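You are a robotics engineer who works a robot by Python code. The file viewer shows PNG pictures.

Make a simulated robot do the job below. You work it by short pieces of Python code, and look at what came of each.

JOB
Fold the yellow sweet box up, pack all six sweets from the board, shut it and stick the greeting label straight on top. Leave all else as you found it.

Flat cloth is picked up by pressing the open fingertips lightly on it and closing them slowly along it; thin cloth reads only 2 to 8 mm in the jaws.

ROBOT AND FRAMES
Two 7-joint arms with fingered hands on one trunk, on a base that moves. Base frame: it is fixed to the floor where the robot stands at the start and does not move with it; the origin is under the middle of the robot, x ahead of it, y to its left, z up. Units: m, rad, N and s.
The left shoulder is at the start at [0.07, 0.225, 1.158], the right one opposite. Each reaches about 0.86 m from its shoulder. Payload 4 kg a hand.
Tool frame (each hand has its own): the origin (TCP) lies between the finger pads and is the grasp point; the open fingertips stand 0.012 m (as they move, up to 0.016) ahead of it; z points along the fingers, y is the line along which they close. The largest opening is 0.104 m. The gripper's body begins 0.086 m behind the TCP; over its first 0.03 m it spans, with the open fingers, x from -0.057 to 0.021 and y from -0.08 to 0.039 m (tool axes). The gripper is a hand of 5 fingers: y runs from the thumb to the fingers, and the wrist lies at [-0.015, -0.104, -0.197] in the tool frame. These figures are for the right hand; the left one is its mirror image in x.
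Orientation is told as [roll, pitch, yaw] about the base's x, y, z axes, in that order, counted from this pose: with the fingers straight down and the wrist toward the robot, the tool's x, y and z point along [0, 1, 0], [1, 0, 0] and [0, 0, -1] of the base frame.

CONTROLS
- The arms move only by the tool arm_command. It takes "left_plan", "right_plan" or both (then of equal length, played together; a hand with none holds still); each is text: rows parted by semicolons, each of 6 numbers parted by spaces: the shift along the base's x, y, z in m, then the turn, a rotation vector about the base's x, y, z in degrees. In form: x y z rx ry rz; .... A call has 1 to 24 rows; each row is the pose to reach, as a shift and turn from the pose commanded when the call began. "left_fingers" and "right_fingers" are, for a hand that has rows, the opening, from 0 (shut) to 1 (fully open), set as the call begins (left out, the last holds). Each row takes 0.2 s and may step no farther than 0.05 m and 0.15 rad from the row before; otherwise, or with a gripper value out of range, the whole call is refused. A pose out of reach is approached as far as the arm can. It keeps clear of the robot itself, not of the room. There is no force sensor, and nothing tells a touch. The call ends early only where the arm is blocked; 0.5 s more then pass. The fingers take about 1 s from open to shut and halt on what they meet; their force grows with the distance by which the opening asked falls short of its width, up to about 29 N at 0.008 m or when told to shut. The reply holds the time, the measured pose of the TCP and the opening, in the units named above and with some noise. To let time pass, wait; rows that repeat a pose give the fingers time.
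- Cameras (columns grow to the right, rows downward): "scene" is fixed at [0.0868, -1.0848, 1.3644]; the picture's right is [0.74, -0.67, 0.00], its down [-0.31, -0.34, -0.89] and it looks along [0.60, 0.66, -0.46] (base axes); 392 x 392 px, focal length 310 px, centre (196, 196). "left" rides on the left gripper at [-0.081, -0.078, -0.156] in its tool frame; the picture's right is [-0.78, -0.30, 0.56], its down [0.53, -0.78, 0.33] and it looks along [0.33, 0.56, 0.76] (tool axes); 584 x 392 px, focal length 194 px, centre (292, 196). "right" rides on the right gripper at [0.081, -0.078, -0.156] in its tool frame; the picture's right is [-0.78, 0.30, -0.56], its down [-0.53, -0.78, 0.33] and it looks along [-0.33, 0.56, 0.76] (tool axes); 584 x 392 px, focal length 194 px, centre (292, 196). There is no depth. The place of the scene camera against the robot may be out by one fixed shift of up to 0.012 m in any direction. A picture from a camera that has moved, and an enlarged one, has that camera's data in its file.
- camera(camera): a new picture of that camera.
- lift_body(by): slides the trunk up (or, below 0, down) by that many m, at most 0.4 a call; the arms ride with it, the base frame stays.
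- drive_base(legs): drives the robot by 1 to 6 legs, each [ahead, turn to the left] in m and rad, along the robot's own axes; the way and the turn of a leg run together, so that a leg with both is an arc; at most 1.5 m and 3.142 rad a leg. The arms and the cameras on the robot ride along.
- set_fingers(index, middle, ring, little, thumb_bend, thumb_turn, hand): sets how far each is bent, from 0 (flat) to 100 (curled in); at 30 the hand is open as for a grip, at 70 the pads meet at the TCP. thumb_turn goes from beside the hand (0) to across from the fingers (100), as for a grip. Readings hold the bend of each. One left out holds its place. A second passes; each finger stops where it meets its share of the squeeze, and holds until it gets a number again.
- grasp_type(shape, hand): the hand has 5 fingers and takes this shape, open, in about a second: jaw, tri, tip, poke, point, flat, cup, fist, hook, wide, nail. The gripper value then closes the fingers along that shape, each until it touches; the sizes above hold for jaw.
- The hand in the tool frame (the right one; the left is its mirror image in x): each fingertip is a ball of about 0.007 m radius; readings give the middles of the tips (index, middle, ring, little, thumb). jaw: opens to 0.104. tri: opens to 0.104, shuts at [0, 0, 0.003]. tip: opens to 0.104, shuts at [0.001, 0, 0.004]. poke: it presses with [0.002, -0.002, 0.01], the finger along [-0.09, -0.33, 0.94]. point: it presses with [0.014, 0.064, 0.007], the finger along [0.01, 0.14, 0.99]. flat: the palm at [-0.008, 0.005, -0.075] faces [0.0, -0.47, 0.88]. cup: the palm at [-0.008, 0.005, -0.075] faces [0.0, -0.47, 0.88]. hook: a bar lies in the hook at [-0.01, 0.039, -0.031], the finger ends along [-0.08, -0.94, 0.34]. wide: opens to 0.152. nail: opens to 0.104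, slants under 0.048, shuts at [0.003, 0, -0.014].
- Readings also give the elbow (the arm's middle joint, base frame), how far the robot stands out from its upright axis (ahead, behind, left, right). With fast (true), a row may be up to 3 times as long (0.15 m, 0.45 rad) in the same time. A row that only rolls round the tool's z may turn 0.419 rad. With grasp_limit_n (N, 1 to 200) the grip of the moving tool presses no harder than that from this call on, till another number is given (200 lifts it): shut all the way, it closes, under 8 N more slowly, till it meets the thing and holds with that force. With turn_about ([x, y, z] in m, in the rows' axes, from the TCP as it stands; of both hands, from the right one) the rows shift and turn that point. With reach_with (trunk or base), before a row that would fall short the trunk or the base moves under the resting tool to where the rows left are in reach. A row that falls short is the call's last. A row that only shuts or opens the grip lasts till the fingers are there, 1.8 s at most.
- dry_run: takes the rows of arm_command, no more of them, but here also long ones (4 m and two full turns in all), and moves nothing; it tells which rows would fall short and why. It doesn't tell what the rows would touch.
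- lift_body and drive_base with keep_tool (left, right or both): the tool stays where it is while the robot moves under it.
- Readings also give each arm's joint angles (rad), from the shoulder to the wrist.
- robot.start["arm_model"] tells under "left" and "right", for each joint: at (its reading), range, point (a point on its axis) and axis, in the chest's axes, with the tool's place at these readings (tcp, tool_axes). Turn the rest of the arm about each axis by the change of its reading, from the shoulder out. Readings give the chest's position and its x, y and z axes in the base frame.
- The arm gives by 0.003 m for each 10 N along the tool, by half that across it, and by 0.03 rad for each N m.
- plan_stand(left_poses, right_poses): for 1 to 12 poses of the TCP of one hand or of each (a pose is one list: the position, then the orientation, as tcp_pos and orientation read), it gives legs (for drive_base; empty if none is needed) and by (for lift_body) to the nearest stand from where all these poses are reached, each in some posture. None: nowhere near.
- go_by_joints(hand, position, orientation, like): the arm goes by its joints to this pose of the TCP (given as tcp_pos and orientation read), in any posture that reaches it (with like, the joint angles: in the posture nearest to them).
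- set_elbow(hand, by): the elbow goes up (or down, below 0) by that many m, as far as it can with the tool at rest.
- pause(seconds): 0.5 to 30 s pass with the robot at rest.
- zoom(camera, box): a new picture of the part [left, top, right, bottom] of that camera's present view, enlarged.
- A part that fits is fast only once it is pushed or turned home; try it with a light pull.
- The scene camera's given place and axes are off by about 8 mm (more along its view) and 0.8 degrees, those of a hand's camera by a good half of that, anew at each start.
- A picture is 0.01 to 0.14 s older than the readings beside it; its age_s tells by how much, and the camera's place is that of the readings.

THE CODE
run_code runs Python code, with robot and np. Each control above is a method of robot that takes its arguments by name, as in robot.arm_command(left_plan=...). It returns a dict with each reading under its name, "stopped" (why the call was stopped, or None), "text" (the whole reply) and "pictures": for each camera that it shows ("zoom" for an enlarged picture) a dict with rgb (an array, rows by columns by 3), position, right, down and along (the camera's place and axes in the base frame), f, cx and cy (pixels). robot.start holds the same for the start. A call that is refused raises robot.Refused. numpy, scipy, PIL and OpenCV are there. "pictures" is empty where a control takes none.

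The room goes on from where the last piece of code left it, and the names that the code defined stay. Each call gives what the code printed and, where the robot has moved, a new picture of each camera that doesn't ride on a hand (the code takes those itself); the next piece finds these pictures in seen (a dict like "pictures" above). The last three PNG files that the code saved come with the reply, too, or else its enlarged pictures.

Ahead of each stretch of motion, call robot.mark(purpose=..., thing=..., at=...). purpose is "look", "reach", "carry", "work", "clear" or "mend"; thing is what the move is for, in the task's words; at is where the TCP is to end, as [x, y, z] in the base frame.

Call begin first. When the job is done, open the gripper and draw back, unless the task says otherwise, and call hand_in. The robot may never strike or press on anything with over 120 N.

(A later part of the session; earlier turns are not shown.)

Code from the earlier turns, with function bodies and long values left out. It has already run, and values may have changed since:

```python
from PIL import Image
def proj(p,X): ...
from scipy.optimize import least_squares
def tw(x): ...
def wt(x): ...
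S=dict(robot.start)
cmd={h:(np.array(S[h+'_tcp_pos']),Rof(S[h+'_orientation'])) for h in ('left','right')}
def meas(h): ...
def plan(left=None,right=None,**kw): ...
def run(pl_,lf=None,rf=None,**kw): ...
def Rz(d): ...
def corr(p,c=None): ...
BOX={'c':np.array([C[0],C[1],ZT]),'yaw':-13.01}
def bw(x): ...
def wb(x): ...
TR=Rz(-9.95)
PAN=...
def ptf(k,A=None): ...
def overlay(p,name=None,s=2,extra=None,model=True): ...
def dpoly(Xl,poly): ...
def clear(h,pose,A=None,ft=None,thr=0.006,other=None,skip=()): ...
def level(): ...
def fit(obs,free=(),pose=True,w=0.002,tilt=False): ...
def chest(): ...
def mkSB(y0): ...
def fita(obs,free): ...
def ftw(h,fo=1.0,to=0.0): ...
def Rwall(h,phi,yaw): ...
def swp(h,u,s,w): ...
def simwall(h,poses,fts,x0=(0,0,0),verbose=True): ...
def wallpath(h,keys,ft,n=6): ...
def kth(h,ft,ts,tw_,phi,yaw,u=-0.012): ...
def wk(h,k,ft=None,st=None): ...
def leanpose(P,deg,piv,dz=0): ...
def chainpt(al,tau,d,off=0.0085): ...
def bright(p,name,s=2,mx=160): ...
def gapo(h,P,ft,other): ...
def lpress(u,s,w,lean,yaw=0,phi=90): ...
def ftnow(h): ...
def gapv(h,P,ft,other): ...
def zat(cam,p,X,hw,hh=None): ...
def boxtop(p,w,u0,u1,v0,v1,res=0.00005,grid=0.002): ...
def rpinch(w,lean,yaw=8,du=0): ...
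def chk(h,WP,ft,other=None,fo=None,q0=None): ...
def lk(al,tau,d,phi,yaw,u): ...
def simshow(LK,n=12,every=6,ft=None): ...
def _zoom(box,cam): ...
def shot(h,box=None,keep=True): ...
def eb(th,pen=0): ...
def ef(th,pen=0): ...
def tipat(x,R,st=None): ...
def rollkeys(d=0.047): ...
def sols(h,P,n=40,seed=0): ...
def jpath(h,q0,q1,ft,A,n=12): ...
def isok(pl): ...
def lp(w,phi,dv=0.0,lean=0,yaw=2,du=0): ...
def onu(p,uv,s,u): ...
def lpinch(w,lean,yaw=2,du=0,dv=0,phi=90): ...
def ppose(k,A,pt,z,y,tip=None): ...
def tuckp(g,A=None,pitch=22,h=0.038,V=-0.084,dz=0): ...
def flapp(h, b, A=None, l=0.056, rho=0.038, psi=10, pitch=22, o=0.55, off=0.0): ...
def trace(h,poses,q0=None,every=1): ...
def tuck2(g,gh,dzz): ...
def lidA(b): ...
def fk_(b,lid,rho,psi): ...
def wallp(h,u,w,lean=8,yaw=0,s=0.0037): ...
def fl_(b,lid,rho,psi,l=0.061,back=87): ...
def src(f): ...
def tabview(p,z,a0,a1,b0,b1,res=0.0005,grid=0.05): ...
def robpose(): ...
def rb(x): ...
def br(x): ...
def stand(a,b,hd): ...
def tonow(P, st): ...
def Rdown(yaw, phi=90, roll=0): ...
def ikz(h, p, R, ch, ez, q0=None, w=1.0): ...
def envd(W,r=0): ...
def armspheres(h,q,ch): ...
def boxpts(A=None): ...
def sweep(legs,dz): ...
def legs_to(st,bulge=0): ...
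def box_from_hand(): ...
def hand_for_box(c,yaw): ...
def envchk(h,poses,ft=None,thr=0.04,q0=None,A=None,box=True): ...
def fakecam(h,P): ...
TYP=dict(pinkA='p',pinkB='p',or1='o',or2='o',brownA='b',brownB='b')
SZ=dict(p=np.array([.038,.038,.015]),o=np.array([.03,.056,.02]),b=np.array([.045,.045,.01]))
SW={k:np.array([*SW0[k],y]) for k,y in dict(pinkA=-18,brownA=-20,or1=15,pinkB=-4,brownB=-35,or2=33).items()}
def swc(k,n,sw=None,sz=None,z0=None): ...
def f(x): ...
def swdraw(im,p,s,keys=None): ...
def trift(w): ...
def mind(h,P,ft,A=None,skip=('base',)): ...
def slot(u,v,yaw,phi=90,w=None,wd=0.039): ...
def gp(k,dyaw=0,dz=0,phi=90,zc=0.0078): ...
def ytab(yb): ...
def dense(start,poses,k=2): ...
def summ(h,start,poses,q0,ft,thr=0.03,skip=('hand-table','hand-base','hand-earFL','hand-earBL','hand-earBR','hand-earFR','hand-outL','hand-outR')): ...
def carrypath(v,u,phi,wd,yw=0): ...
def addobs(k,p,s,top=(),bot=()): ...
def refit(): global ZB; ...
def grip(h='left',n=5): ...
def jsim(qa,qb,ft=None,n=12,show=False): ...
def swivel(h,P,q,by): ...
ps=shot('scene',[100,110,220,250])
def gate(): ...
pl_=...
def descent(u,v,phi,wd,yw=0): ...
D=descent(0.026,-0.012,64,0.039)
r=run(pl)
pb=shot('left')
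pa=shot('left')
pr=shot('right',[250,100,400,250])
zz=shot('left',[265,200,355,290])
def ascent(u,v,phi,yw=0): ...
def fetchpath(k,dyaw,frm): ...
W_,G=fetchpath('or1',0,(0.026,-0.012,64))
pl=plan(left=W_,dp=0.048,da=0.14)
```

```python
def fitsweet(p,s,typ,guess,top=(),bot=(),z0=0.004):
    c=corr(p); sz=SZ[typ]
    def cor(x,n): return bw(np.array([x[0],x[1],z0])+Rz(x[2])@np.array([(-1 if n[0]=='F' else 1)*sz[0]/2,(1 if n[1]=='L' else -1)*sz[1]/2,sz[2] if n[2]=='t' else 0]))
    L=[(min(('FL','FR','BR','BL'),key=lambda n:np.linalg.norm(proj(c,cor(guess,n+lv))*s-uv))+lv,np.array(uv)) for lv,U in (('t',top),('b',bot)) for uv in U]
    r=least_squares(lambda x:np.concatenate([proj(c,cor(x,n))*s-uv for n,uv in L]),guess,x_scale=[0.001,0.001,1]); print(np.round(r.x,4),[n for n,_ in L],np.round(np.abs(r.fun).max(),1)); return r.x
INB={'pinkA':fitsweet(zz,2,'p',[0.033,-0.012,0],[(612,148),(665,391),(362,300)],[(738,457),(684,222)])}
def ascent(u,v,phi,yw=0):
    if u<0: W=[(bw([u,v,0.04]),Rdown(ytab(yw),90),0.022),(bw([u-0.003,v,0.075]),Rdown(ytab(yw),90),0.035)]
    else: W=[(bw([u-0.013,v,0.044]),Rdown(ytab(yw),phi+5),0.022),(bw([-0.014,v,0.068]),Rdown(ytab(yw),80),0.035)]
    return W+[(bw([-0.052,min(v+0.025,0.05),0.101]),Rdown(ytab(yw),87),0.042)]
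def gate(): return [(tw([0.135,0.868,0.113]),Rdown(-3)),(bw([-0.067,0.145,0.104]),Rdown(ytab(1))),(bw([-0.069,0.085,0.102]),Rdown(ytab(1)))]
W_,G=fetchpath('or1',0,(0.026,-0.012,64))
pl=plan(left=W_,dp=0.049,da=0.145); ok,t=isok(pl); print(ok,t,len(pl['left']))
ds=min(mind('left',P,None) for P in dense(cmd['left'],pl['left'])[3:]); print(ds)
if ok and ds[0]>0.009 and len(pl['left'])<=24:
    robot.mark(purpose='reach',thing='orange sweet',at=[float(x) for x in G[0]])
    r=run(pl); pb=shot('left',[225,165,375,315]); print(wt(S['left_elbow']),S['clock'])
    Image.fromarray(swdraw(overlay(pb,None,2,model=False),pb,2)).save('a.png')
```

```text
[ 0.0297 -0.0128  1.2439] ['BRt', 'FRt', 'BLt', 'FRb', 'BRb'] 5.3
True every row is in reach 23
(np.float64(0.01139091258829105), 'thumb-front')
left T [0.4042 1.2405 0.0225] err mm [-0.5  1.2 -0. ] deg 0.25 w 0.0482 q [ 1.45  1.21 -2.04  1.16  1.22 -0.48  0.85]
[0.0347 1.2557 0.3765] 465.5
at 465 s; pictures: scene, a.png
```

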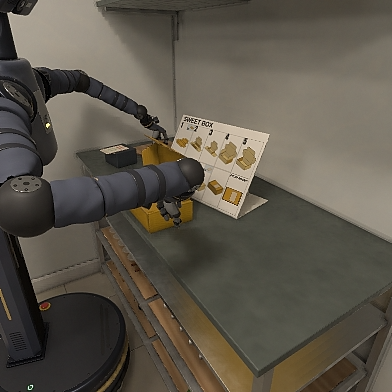

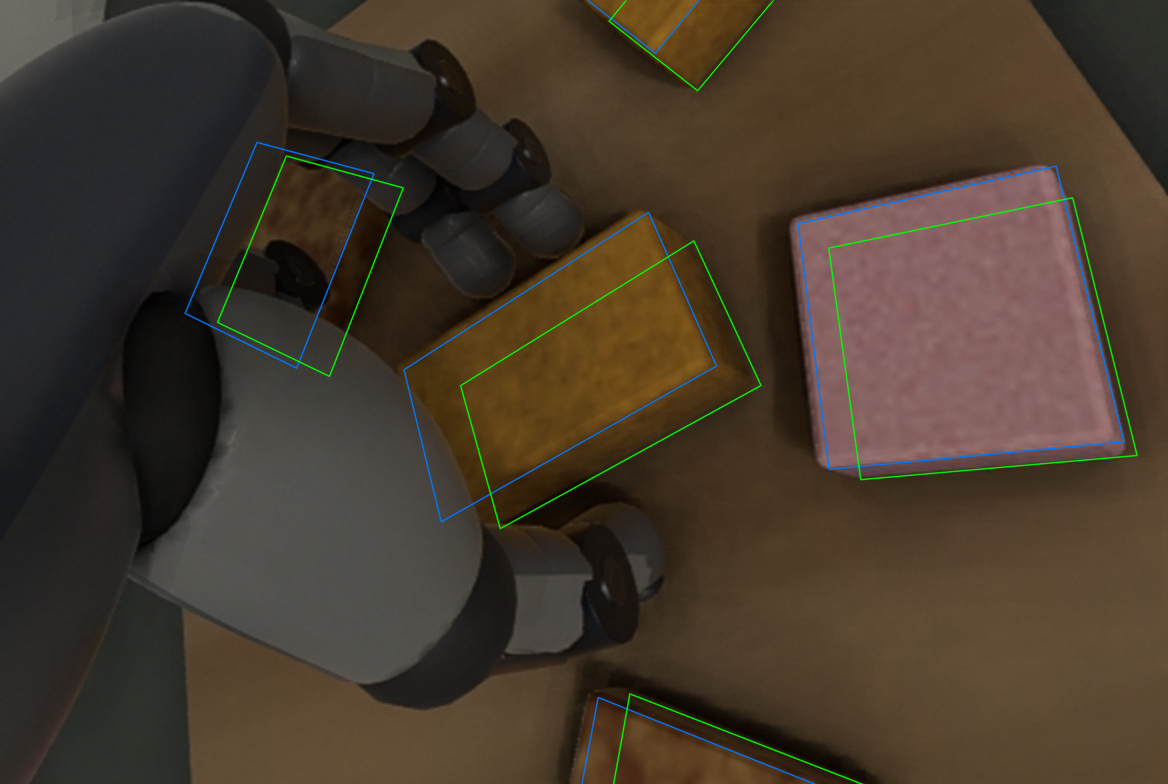

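```python
grip()
pr=shot('right',[250,75,490,245]); overlay(pr,'a.png',2)
def slot(u,v,yaw,phi=90,w=None,wd=0.039):
    R=Rdown(yaw+BOX['yaw']+9.95,phi); ft=trift(wd); low=max((ft[i]@R.T)[2]*-1 for i in (0,1,4))+0.007
    return (bw([u,v,(0.002+low+(0.0045 if phi<85 else 0.003)) if w is None else w]),R)
def placepath(u,v,phi,wd,yw=0):
    G=cmd['left']; T_=wt(G[0]); M=TR.T@G[1]; y=np.degrees(np.arctan2(M[1,1],M[0,1]))
    return [(G[0]+[0,0,0.03],G[1],0.02),(tw([T_[0]-0.025,T_[1]-0.035,0.09]),Rdown(0.9*y),0.04),(tw([0.27,1.03,0.11]),Rdown(0.35*y))]+gate()+[(bw([-0.05,min(v+0.025,0.055),0.101]),Rdown(ytab(yw),87),0.042)]+descent(u,v,phi,wd,yw)
W_=placepath(0.029,0.05,65,0.031)
pl=plan(left=W_,dp=0.049,da=0.145); ok,t=isok(pl); print(ok,t,len(pl['left']))
summ('left',cmd['left'],pl['left'],S['left_joint angles'],None,thr=0.04); print(mind('left',pl['left'][-1],trift(0.038)))
```

```text
left T [0.4024 1.2401 0.0208] err mm [-2.3  0.8 -1.7] deg 0.25 w 0.0269 q [ 1.45  1.21 -2.05  1.16  1.22 -0.48  0.86]
True every row is in reach 24
  n24 q1 1.32..1.64 q2 0.02..1.40 q3min -2.19 q4 1.16..2.49 q6min -1.99 q7max 2.41 emax 0.003 elbowz 0.31..0.40 {'hand-front': (13, 17), 'hand-back': (7, 23), 'hand-lid': (6, 23), 'hand-topL': (12, 23), 'hand-inL': (12, 23), 'hand-flapL': (9, 21), 'arm-front': (31, 23)}
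(np.float64(0.002690795767224266), 'mid1-lid')
at 467 s; pictures: scene, a.png
```

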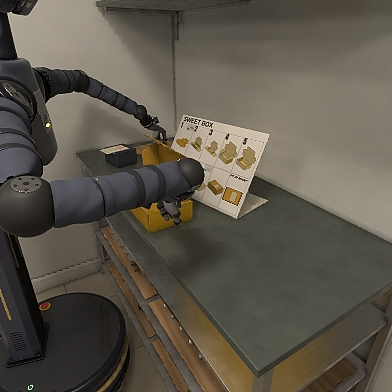

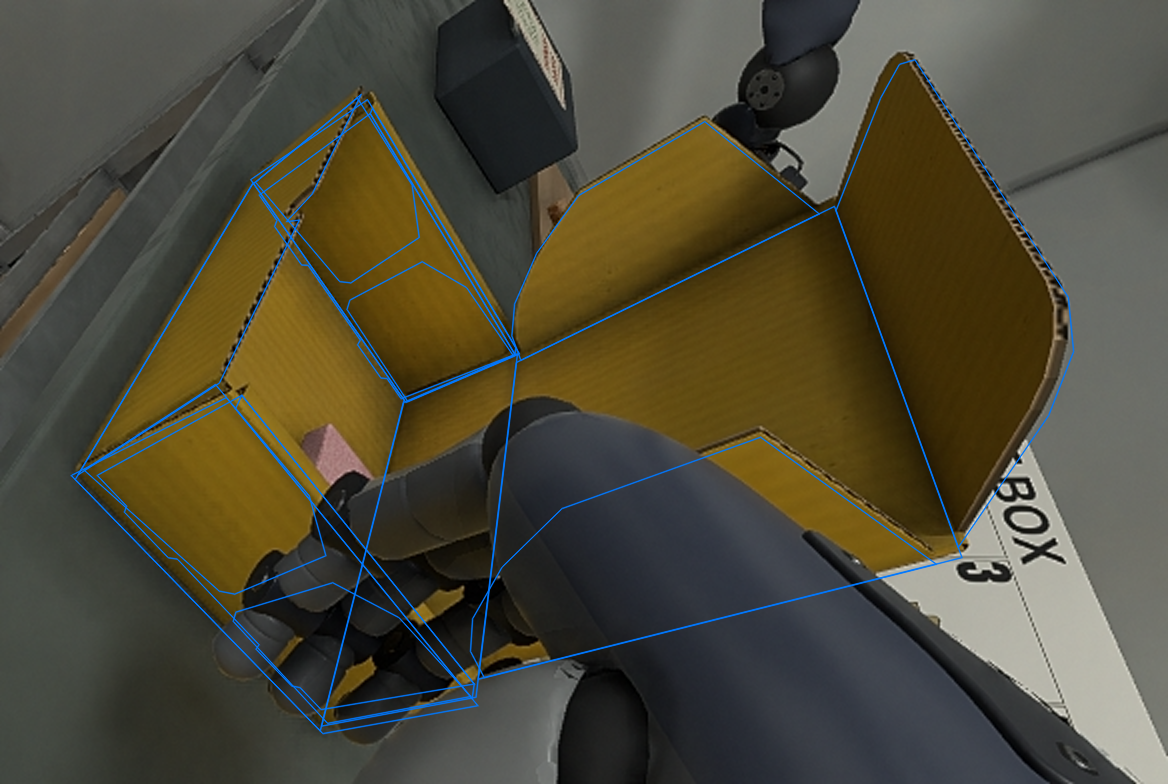

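```python
def doplace(name,u,v,phi,wd,oo,yw=0,minclr=0.004):
    W_=placepath(u,v,phi,wd,yw); pl=plan(left=W_,dp=0.049,da=0.145); ok,t=isok(pl)
    ds=min(mind('left',P,None) for P in dense(cmd['left'],pl['left'])); print(ok,t,len(pl['left']),ds,gapo('left',pl['left'][-1],None,cmd['right']))
    if not(ok and ds[0]>minclr): return None
    robot.mark(purpose='carry',thing=name,at=[float(x) for x in W_[-1][0]])
    if len(pl['left'])>24:
        k=len(pl['left'])-24; r=run({'left':pl['left'][:max(k,2)]}); r=run({'left':pl['left'][max(k,2):]})
    else: r=run(pl)
    pb=shot('left')
    if r.get('stopped') or np.linalg.norm(meas('left')[0]-W_[-1][0])>0.008 or S['left_gripper_width']<wd-0.012: print('CHECK'); overlay(pb,'a.png',2); return None
    robot.mark(purpose='clear',thing=name,at=[float(x) for x in W_[-1][0]])
    run({'left':[cmd['left']]},lf=oo)
    pa=shot('left'); zz=shot('left',[245,170,425,290]); overlay(pa,'a.png',2); bright(zz,'b.png',2,150); print(wt(S['left_elbow']),S['clock'])
    return zz
zz=doplace('orange sweet',0.028,0.047,65,0.031,0.38)
```

```text
True every row is in reach 24 (np.float64(0.007102797691746109), 'mid1-lid') cam-mid1 125
left T [0.1216 0.6813 0.0262] err mm [-2.   0.9  0.3] deg 0.1 w 0.026 q [ 1.35 -0.02 -2.23  1.91  0.41 -1.91  2.46]
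left T [0.1232 0.6808 0.0266] err mm [-0.4  0.5  0.7] deg 0.1 w 0.0427 q [ 1.36 -0.02 -2.23  1.91  0.41 -1.91  2.46]
[0.1289 0.8899 0.319 ] 473.8
at 474 s; pictures: scene, a.png, b.png
```

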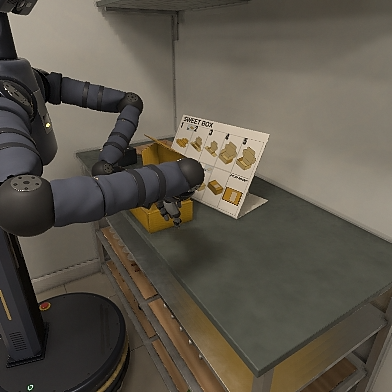

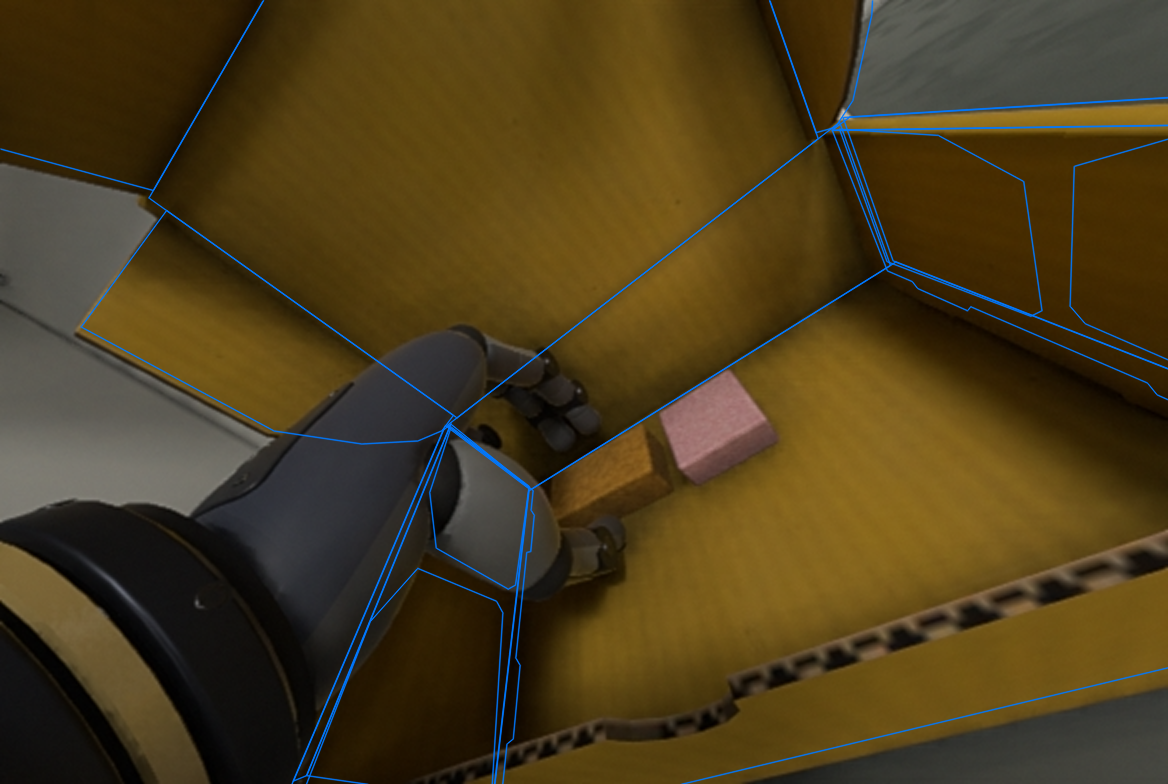

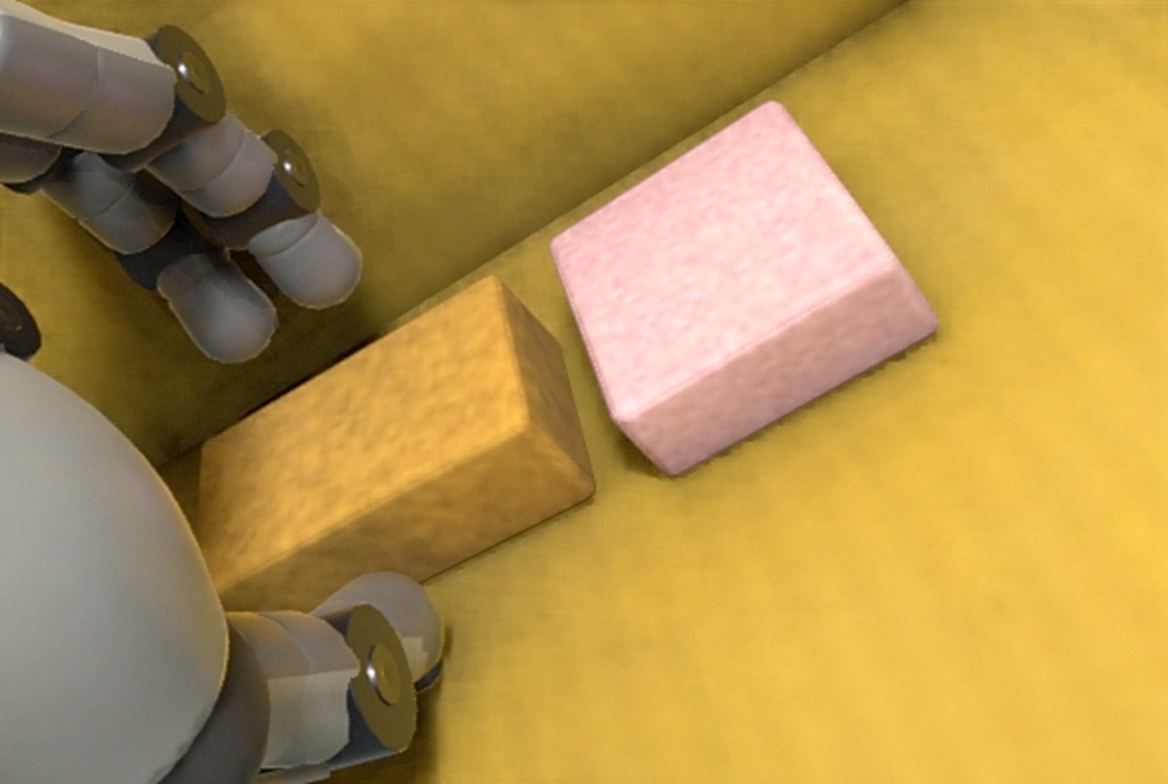

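```python
INB['or1']=fitsweet(zz,2,'o',[0.033,0.047,0],[(497,276),(531,427),(201,446)],[(597,492)]); INB['pinkA']=fitsweet(zz,2,'p',[0.03,-0.012,0],[(776,99),(893,265),(621,422),(549,245)],[(941,327),(673,478)])
def dofetch(name,k,dyaw,frm,oo,minclr=0.008):
    W_,G=fetchpath(k,dyaw,frm); pl=plan(left=W_,dp=0.049,da=0.145); ok,t=isok(pl)
    ds=min(mind('left',P,trift(oo*0.104)) for P in dense(cmd['left'],pl['left'])[3:]); print(ok,t,len(pl['left']),ds)
    if not(ok and ds[0]>minclr): return None
    robot.mark(purpose='reach',thing=name,at=[float(x) for x in G[0]])
    if len(pl['left'])>24:
        n=len(pl['left'])-4; r=run({'left':pl['left'][:n]},lf=oo); r=run({'left':pl['left'][n:]})
    else: r=run(pl,lf=oo)
    pb=shot('left',[225,165,375,315]); print(wt(S['left_elbow']),S['clock'])
    Image.fromarray(swdraw(overlay(pb,None,2,model=False),pb,2,[k])).save('a.png'); return pb
pb=dofetch('orange sweet','or2',0,(0.028,0.047,65),0.45)
```

```text
[ 0.03    0.0469 -1.8121] ['BRt', 'FRt', 'BLt', 'FRb'] 3.8
[ 0.0299 -0.0113  1.7188] ['BRt', 'FRt', 'FLt', 'BLt', 'FRb', 'FLb'] 6.0
True every row is in reach 23 (np.float64(0.010149214873587893), 'thumb-front')
left T [0.4871 1.1934 0.0216] err mm [ 0.   0.8 -0.9] deg 0.31 w 0.0471 q [ 1.41  0.82 -2.06  0.73  1.32 -0.68  1.13]
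[0.1128 1.1544 0.354 ] 478.9
at 479 s; pictures: scene, a.png
```

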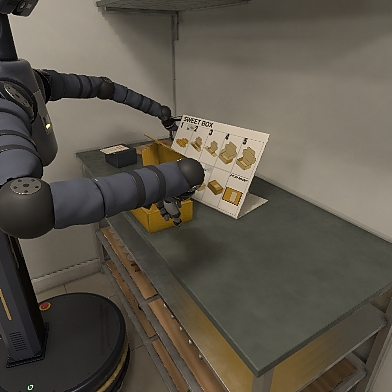

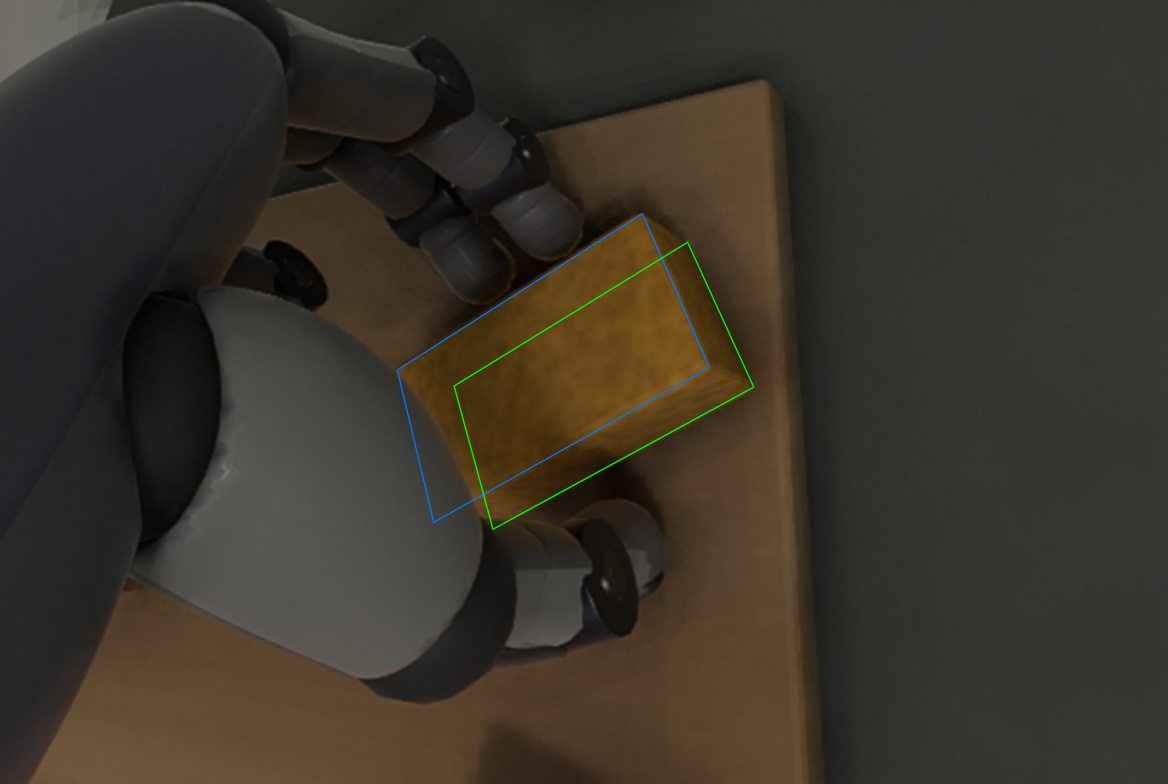

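```python
grip()
W_=placepath(0.028,-0.070,65,0.031,yw=-2); pl=plan(left=W_,dp=0.049,da=0.145); print(isok(pl),len(pl['left']))
summ('left',cmd['left'],pl['left'],S['left_joint angles'],None,thr=0.04); print([gapo('left',P,None,cmd['right']) for P in pl['left'][-7:]])
P=pl['left'][-1]
for ez in (-0.04,-0.1,-0.16,-0.2):
    q,e,pts,m=ikz('left',*P,chest(),ez); Xa,ra=armspheres('left',q,chest()); Xb=wb(Xa); print(ez,np.round(q,2),np.round(wt(pts[3]),2),min((round((dpoly((Xb-ptf(k)[1])@ptf(k)[0],PAN[k][3])-ra+0.008).min(),3),k) for k in PAN))
```

```text
left T [0.4866 1.1934 0.022 ] err mm [-0.5  0.8 -0.5] deg 0.31 w 0.0282 q [ 1.41  0.83 -2.06  0.74  1.31 -0.68  1.14]
(True, 'every row is in reach') 27
  n27 q1 1.31..1.78 q2 -0.26..1.29 q3min -2.13 q4 0.73..2.49 q6min -1.99 q7max 2.40 emax 0.003 elbowz 0.31..0.41 {'hand-front': (15, 26), 'hand-back': (7, 26), 'hand-lid': (6, 26), 'hand-topL': (19, 16), 'hand-inL': (19, 16), 'hand-flapL': (20, 16), 'hand-topR': (23, 26), 'hand-inR': (23, 26), 'hand-flapR': (16, 23), 'arm-front': (31, 26), 'arm-tuck': (21, 26)}
['cam-palm 91', 'cam-palm 69', 'cam-palm 51', 'cam-ind1 45', 'cam-ind1 39', 'cam-ind1 37', 'cam-ind1 36']
-0.04 [ 1.47 -0.38 -2.29  1.52  0.69 -1.68  2.46] [0.08 0.78 0.36] (np.float64(0.031), 'front')
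-0.1 [ 1.28 -0.25 -2.1   1.52  0.42 -1.8   2.25] [0.09 0.82 0.3 ] (np.float64(0.021), 'tuck')
-0.16 [ 1.07 -0.16 -1.89  1.52  0.12 -1.87  2.02] [0.08 0.85 0.24] (np.float64(0.028), 'flapL')
-0.2 [ 0.92 -0.12 -1.74  1.52 -0.1  -1.87  1.84] [0.06 0.87 0.2 ] (np.float64(0.031), 'front')
at 480 s; pictures: scene
```

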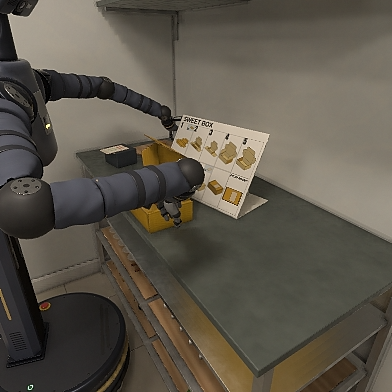

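```python
zz=doplace('orange sweet',0.029,-0.070,65,0.031,0.38,yw=-1)
```

```text
True every row is in reach 27 (np.float64(0.00508652821341566), 'mid1-lid') cam-ind1 32
left T [0.4709 1.1693 0.0762] err mm [-0.1 -0.8 -0.4] deg 0.14 w 0.027 q [ 1.6   0.94 -2.12  1.03  1.2  -0.8   1.24]
left T [0.1253 0.5627 0.0265] err mm [ 0.3 -0.6  0.6] deg 0.2 w 0.0275 q [ 0.99 -0.14 -1.81  1.51  0.   -1.88  1.94]
left T [0.125  0.5628 0.0268] err mm [ 0.1 -0.6  0.9] deg 0.2 w 0.0403 q [ 0.99 -0.14 -1.81  1.51  0.   -1.88  1.94]
[0.0683 0.8604 0.2205] 489.4
at 489 s; pictures: scene, a.png, b.png
```

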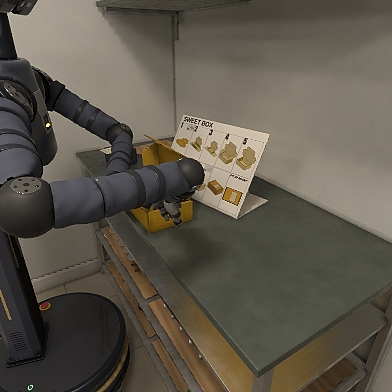

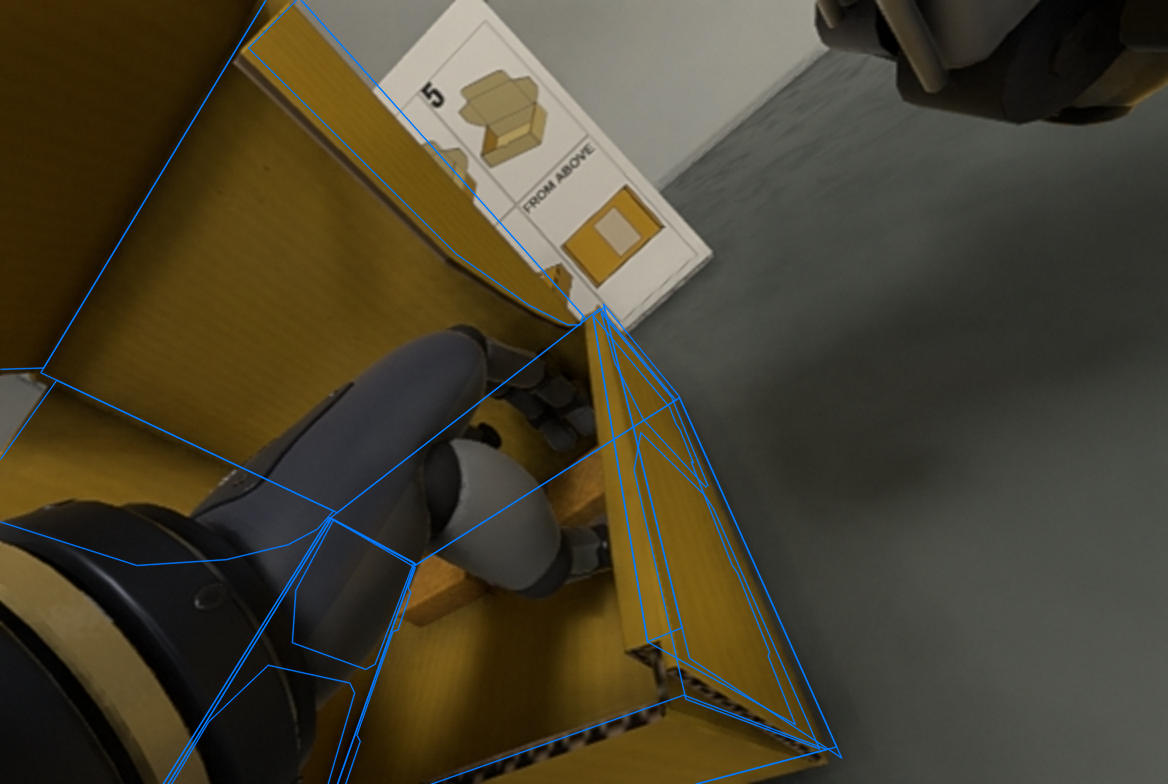

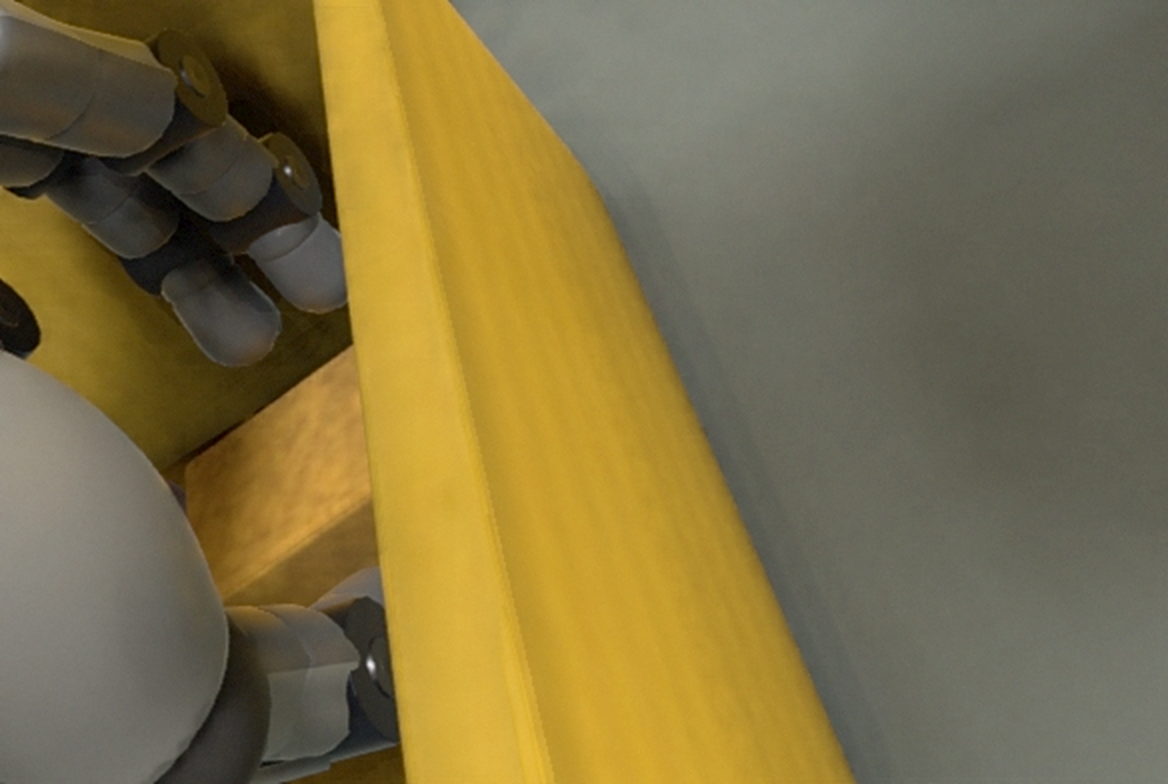

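```python
W_,G=fetchpath('brownB',90,(0.029,-0.070,65,-1)); pl=plan(left=W_,dp=0.049,da=0.145); print(isok(pl),len(pl['left']))
summ('left',cmd['left'],pl['left'],S['left_joint angles'],trift(0.062),thr=0.06)
for P in dense(cmd['left'],pl['left'])[:22]: print(np.round(wb(P[0]),3),mind('left',P,trift(0.062)))
```

```text
(True, 'every row is in reach') 26
  n26 q1 0.99..1.58 q2 -0.14..1.31 q3min -1.93 q4 0.27..2.49 q6min -1.99 q7max 2.40 emax 0.003 elbowz 0.22..0.40 {'hand-card': (57, 11), 'hand-disp': (50, 16), 'hand-wall': (43, 23), 'hand-front': (3, 3), 'hand-back': (3, 0), 'hand-lid': (0, 0), 'hand-topL': (19, 6), 'hand-inL': (19, 6), 'hand-flapL': (10, 6), 'hand-topR': (23, 0), 'hand-inR': (23, 0), 'hand-flapR': (15, 1), 'arm-front': (38, 0), 'arm-tuck': (36, 3), 'arm-flapL': (33, 0), 'arm-topR': (60, 0), 'arm-inR': (60, 0)}
[ 0.026 -0.07   0.03 ] (np.float64(0.0003257120965583678), 'mid1-lid')
[ 0.023 -0.07   0.035] (np.float64(0.0020084624966253024), 'mid1-lid')
[ 0.013 -0.07   0.044] (np.float64(0.0075086927550063395), 'mid1-lid')
[ 0.004 -0.07   0.053] (np.float64(0.013159468492636595), 'mid1-lid')
[-0.009 -0.068  0.064] (np.float64(0.01948421819658618), 'ind1-flapR')
[-0.021 -0.065  0.074] (np.float64(0.012558269029421266), 'thumb-front')
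[-0.035 -0.056  0.087] (np.float64(0.003459457373984974), 'thumb-front')
[-0.049 -0.047  0.099] (np.float64(0.013650637007367905), 'thumb-front')
[-0.054 -0.024  0.1  ] (np.float64(0.016614345950968657), 'thumb-front')
[-0.058 -0.001  0.101] (np.float64(0.021650321148838088), 'thumb-front')
[-0.061  0.023  0.102] (np.float64(0.022105667273490368), 'thumb-front')
[-0.064  0.047  0.102] (np.float64(0.02439215024819521), 'thumb-front')
[-0.066  0.071  0.102] (np.float64(0.02469490082692226), 'mid1-flapL')
[-0.069  0.095  0.102] (np.float64(0.00976049283455916), 'mid1-flapL')
[-0.068  0.119  0.103] (np.float64(0.016046205828834422), 'mid1-flapL')
[-0.067  0.143  0.104] (np.float64(0.02465214185767061), 'ind-outL')
[-0.049  0.159  0.105] (np.float64(0.03199332812268316), 'ind1-flapL')
[-0.031  0.175  0.107] (np.float64(0.04521970004996125), 'palm-flapL')
[-0.013  0.191  0.109] (np.float64(0.05729543032102889), 'palm-flapL')
[0.006 0.206 0.11 ] (np.float64(0.07358498344805199), 'palm-flapL')
[0.024 0.222 0.112] (np.float64(0.07221236205943318), 'cam-tuck')
[0.042 0.238 0.113] (np.float64(0.06776729189058378), 'cam-tuck')
at 489 s; pictures: scene
```

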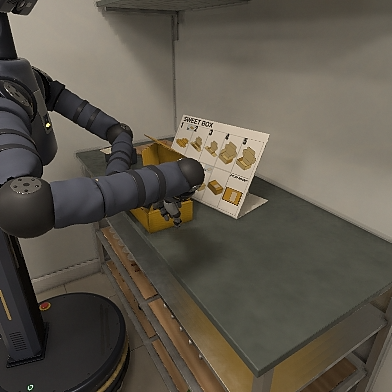

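```python
def dofetch2(name,k,dyaw,frm,oo,minclr=0.008):
    W_,G=fetchpath(k,dyaw,frm); y=SW[k][2]+dyaw; a,b=SW[k][:2]
    W1=W_[:-3]+[(tw([a-0.008,b-0.01,0.075]),Rdown(y-0.03*y))]
    pl=plan(left=W1,dp=0.049,da=0.145); ok,t=isok(pl); ok2,t2=isok(plan(left=W1+[G],dp=0.049,da=0.145))
    ds=min(mind('left',P,None) for P in dense(cmd['left'],pl['left'])[3:]); print(ok,ok2,t,len(pl['left']),ds)
    if not(ok and ok2 and ds[0]>minclr and len(pl['left'])<=24): return None
    robot.mark(purpose='reach',thing=name,at=[float(x) for x in G[0]])
    r=run(pl)
    if r.get('stopped'): return None
    ph=shot('left',[225,165,375,315])
    r=run(plan(left=[(G[0]+[0,0,0.022],G[1],0.014),G+(0.01,)]),lf=oo)
    pb=shot('left',[225,165,375,315]); print(wt(S['left_elbow']),S['clock'])
    Image.fromarray(swdraw(overlay(ph,None,2,model=False),ph,2,[k])).save('a.png'); Image.fromarray(swdraw(overlay(pb,None,2,model=False),pb,2,[k])).save('b.png'); return pb
pb=dofetch2('brown sweet','brownB',90,(0.029,-0.070,65,-1),0.6)
```

```text
True True every row is in reach 23 (np.float64(0.013766603716538692), 'thumb-front')
left T [0.4443 1.3072 0.076 ] err mm [-2.5 -0.5  1. ] deg 0.41 w 0.039 q [ 1.45  0.98 -1.92  0.73  1.21 -0.95  1.29]
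left T [0.454  1.3193 0.0212] err mm [-0.8  1.5  0.7] deg 0.34 w 0.0604 q [ 1.25  0.78 -1.81  0.3   1.35 -0.83  1.11]
[0.1082 1.1433 0.3181] 496.3
at 496 s; pictures: scene, a.png, b.png
```

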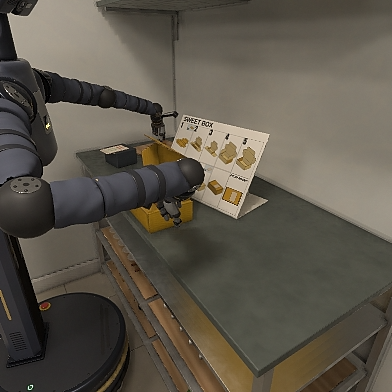

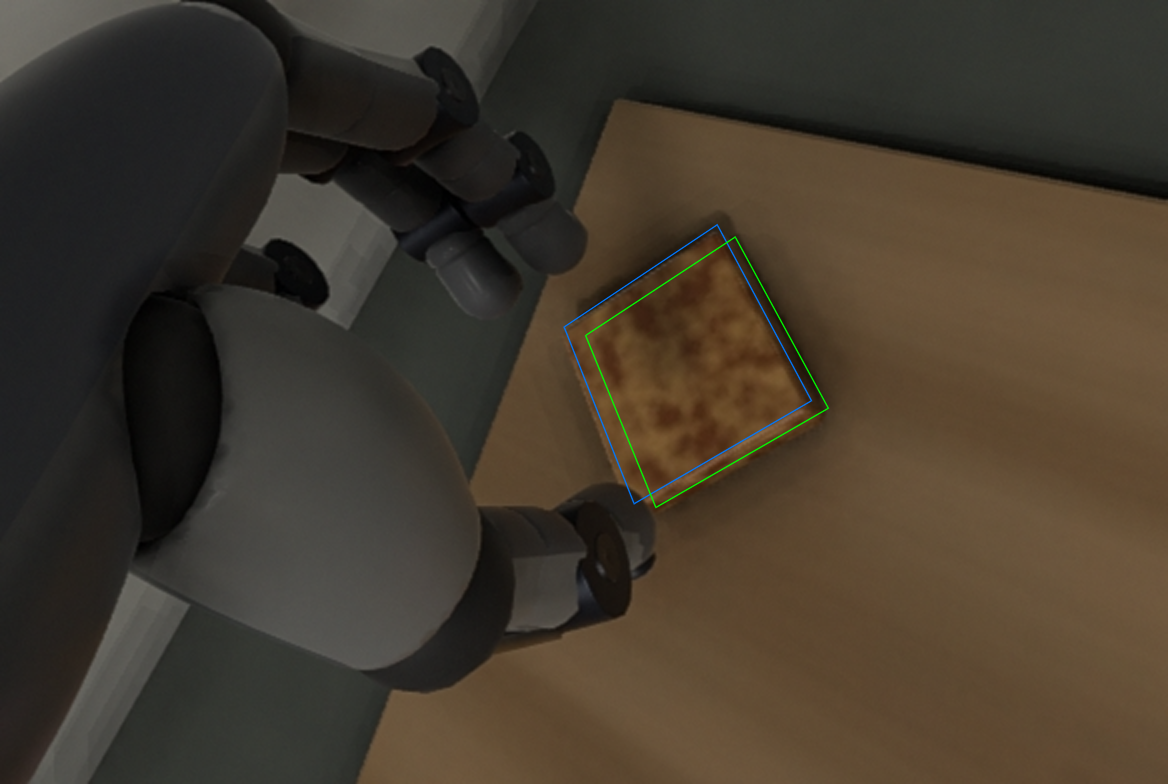

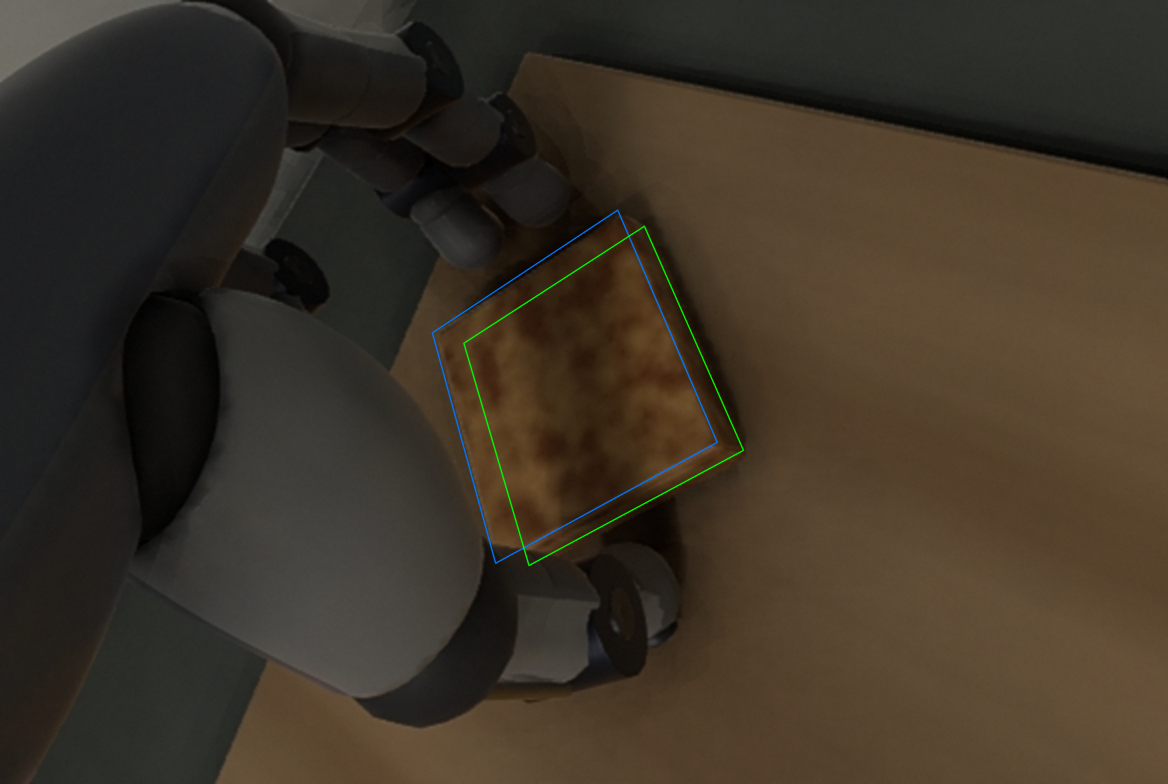

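```python
p,R=cmd['left']
run({'left':[(p-[0,0,0.0015],R)]*3},lf=0.0,grasp_limit_n=5); print(S['left_fingertips'],ftnow('left')[1])
pb=shot('left',[225,165,375,315]); bright(pb,'a.png',2,130)
def descent(u,v,phi,wd,yw=0):
    SL=slot(u,v,yw,phi,wd=wd)
    if u<0: return [(bw([-0.03,v,0.092]),Rdown(ytab(yw),90),0.035),(bw([u,v,0.066]),Rdown(ytab(yw),90),0.03),(SL[0]+[0,0,0.014],SL[1],0.022),SL+(0.008,)]
    return [(bw([-0.012,v,0.062]),Rdown(ytab(yw),80),0.025),(bw([u-0.012,v,0.038]),Rdown(ytab(yw),phi+5),0.02),SL+(0.01,)]
W_=placepath(-0.0225,-0.070,90,0.047); pl=plan(left=W_,dp=0.049,da=0.145); print(isok(pl),len(pl['left']))
for P in dense(cmd['left'],pl['left'])[-22:]: print(np.round(wb(P[0]),3),mind('left',P,None),gapo('left',P,None,cmd['right']))
```

```text
left T [0.4543 1.3171 0.0215] err mm [-0.5 -0.7  2.5] deg 0.17 w 0.0455 q [ 1.25  0.78 -1.81  0.3   1.35 -0.83  1.12]
[[-0.0095, 0.027, 0.0044], [0.0093, 0.0274, 0.0042], [0.0255, -0.0068, -0.0548], [0.0357, -0.0094, -0.0616], [0.0, -0.0343, 0.0024]] [[-0.0094  0.0278  0.0043]
 [ 0.0084  0.0271  0.0043]
 [ 0.0254 -0.007  -0.0547]
 [ 0.0355 -0.009  -0.0617]
 [-0.0001 -0.0339  0.0033]]
(True, 'every row is in reach') 27
[-0.051  0.154  0.105] (np.float64(0.03000065406318135), 'ind1-flapL') cam-mid1 263
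[-0.067  0.137  0.104] (np.float64(0.020597175137377802), 'ind-outL') cam-mid1 251
[-0.068  0.113  0.103] (np.float64(0.0173728341285422), 'mid1-flapL') cam-mid1 231
[-0.069  0.089  0.102] (np.float64(0.017687684934098866), 'mid1-flapL') cam-mid1 211
[-0.066  0.068  0.102] (np.float64(0.024592551175993287), 'thumb-front') cam-palm 193
[-0.063  0.047  0.102] (np.float64(0.022741401137618696), 'thumb-front') cam-palm 174
[-0.06   0.026  0.102] (np.float64(0.02093078470379875), 'thumb-front') cam-palm 157
[-0.057  0.006  0.101] (np.float64(0.019911583657348582), 'thumb-front') cam-palm 140
[-0.054 -0.015  0.101] (np.float64(0.01801801989914089), 'thumb-front') cam-palm 124
[-0.051 -0.036  0.101] (np.float64(0.016998846169115598), 'thumb-front') cam-palm 108
[-0.043 -0.051  0.097] (np.float64(0.01435155098134197), 'thumb-front') cam-palm 92
[-0.034 -0.065  0.094] (np.float64(0.015276950635055804), 'thumb-front') cam-palm 76
[-0.028 -0.068  0.081] (np.float64(0.011923350259271753), 'thumb-front') cam-palm 64
[-0.023 -0.07   0.068] (np.float64(0.014589358308401175), 'thumb-front') cam-palm 52
[-0.023 -0.07   0.057] (np.float64(0.013015242052384217), 'thumb-front') cam-palm 46
[-0.023 -0.07   0.046] (np.float64(0.011494811985127768), 'thumb-front') cam-palm 41
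[-0.023 -0.07   0.037] (np.float64(0.00979864994485163), 'thumb-front') cam-palm 37
[-0.023 -0.07   0.028] (np.float64(0.007707108782525372), 'thumb1-front') cam-ind1 34
[-0.023 -0.07   0.024] (np.float64(0.006211240411385408), 'thumb1-front') cam-ind1 33
[-0.023 -0.07   0.02 ] (np.float64(0.005506383497052708), 'thumb1-front') cam-ind1 32
[-0.023 -0.07   0.018] (np.float64(0.005337227356243934), 'thumb1-front') cam-ind1 31
[-0.023 -0.07   0.016] (np.float64(0.005168071215435156), 'thumb1-front') cam-ind1 31
at 497 s; pictures: scene, a.png
```

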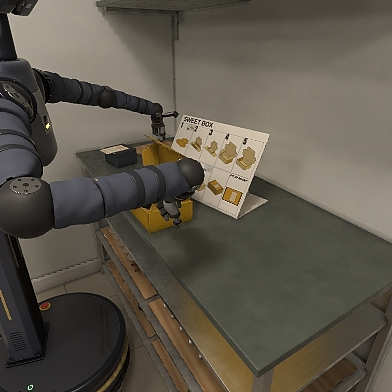

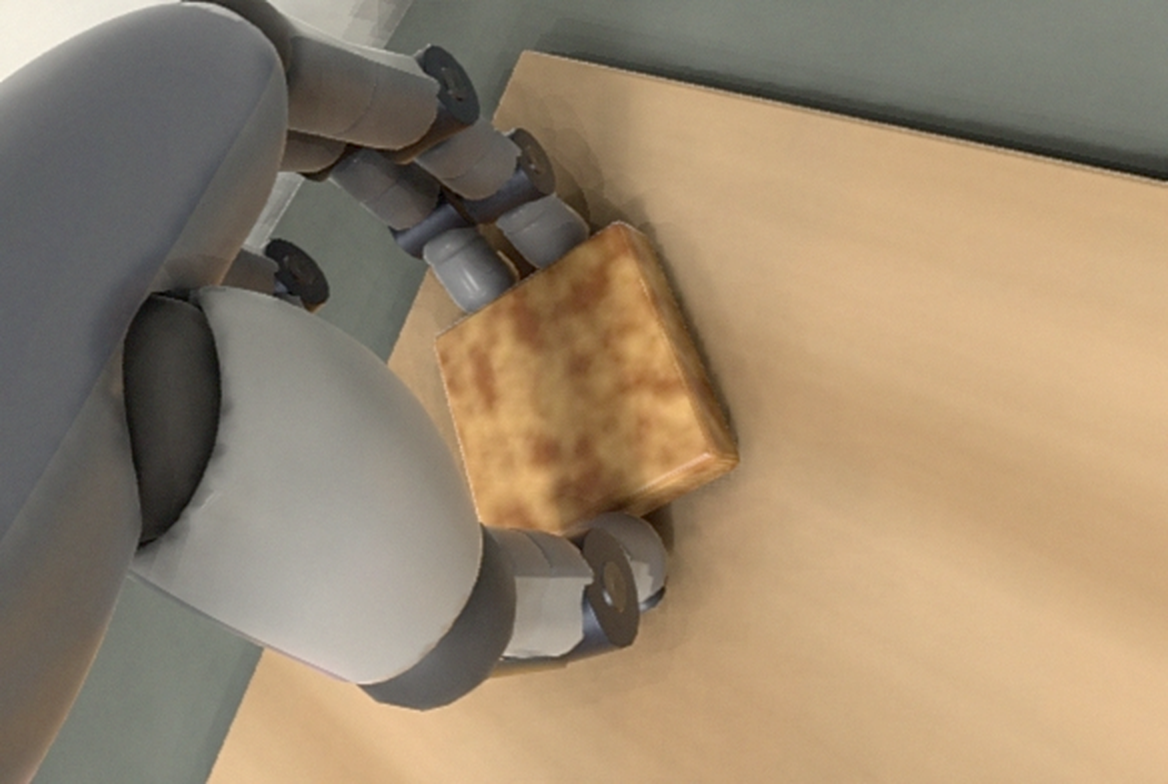

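```python
def doplace2(name,u,v,phi,wd,oo,yw=0,minclr=0.003):
    W_=placepath(u,v,phi,wd,yw); G=cmd['left']
    pl=plan(left=W_,dp=0.049,da=0.145); ok,t=isok(pl); print(ok,t)
    if not ok: return None
    robot.mark(purpose='carry',thing=name,at=[float(x) for x in W_[-1][0]])
    run({'left':[(G[0]+[0,0,dz],G[1]) for dz in (0.005,0.014,0.028)]})
    ph=shot('left',[225,165,375,315]); bright(ph,'c.png',2,130); print(S['left_fingertips'])
    if S['left_gripper_width']<wd-0.008: print('SLIPPED'); return None
    ft=np.array(S['left_fingertips']); off=(ft[:2,1].mean()+ft[4,1])/2+0.0005
    W_=placepath(u-off,v,phi,wd,yw); W_=[(G[0]+TR@[-0.03,-0.04,0.07],W_[1][1],0.045)]+W_[2:]
    pl=plan(left=W_,dp=0.0495,da=0.147); ok,t=isok(pl)
    ds=min(mind('left',P,None) for P in dense(cmd['left'],pl['left'])); print('off',round(off,4),ok,t,len(pl['left']),ds,gapo('left',pl['left'][-1],None,cmd['right']))
    if not(ok and ds[0]>minclr): return None
    if len(pl['left'])>24:
        n=len(pl['left'])-5; r=run({'left':pl['left'][:n]}); r=run({'left':pl['left'][n:]})
    else: r=run(pl)
    pb=shot('left')
    if r.get('stopped') or np.linalg.norm(meas('left')[0]-W_[-1][0])>0.008 or S['left_gripper_width']<wd-0.012: print('CHECK'); overlay(pb,'a.png',2); return None
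    robot.mark(purpose='clear',thing=name,at=[float(x) for x in W_[-1][0]])
    run({'left':[cmd['left']]},lf=oo)
    pa=shot('left'); zz=shot('left',[245,170,425,290]); overlay(pa,'a.png',2); bright(zz,'b.png',2,150); print(wt(S['left_elbow']),S['clock'])
    return zz
zz=doplace2('brown sweet',-0.0225,-0.070,90,0.047,0.51)
```

```text
True every row is in reach
left T [0.4538 1.3181 0.0465] err mm [-1.   0.4 -0.5] deg 0.23 w 0.0427 q [ 1.33  0.87 -1.84  0.48  1.27 -0.89  1.2 ]
[[-0.0095, 0.027, 0.0044], [0.0093, 0.0274, 0.0042], [0.0249, -0.0072, -0.0618], [0.0363, -0.0073, -0.0682], [-0.0001, -0.0325, 0.0036]]
off -0.0021 True every row is in reach 26 (np.float64(0.00794441083407326), 'thumb1-front') cam-ind1 30
left T [0.0658 0.5631 0.0922] err mm [ 0.1 -0.4  0.1] deg 0.27 w 0.0424 q [ 1.26 -0.14 -1.68  1.7   0.7  -1.88  2.05]
left T [0.0731 0.5621 0.0215] err mm [-2.5 -1.1  5.7] deg 1.11 w 0.0424 q [ 1.02 -0.11 -1.66  1.59  0.41 -1.81  1.92]
left T [0.0741 0.561  0.0197] err mm [-1.5 -2.2  3.9] deg 1.03 w 0.0524 q [ 1.02 -0.12 -1.66  1.58  0.41 -1.81  1.92]
[0.0782 0.866  0.2321] 505.9
at 506 s; pictures: scene, c.png, a.png, b.png
```

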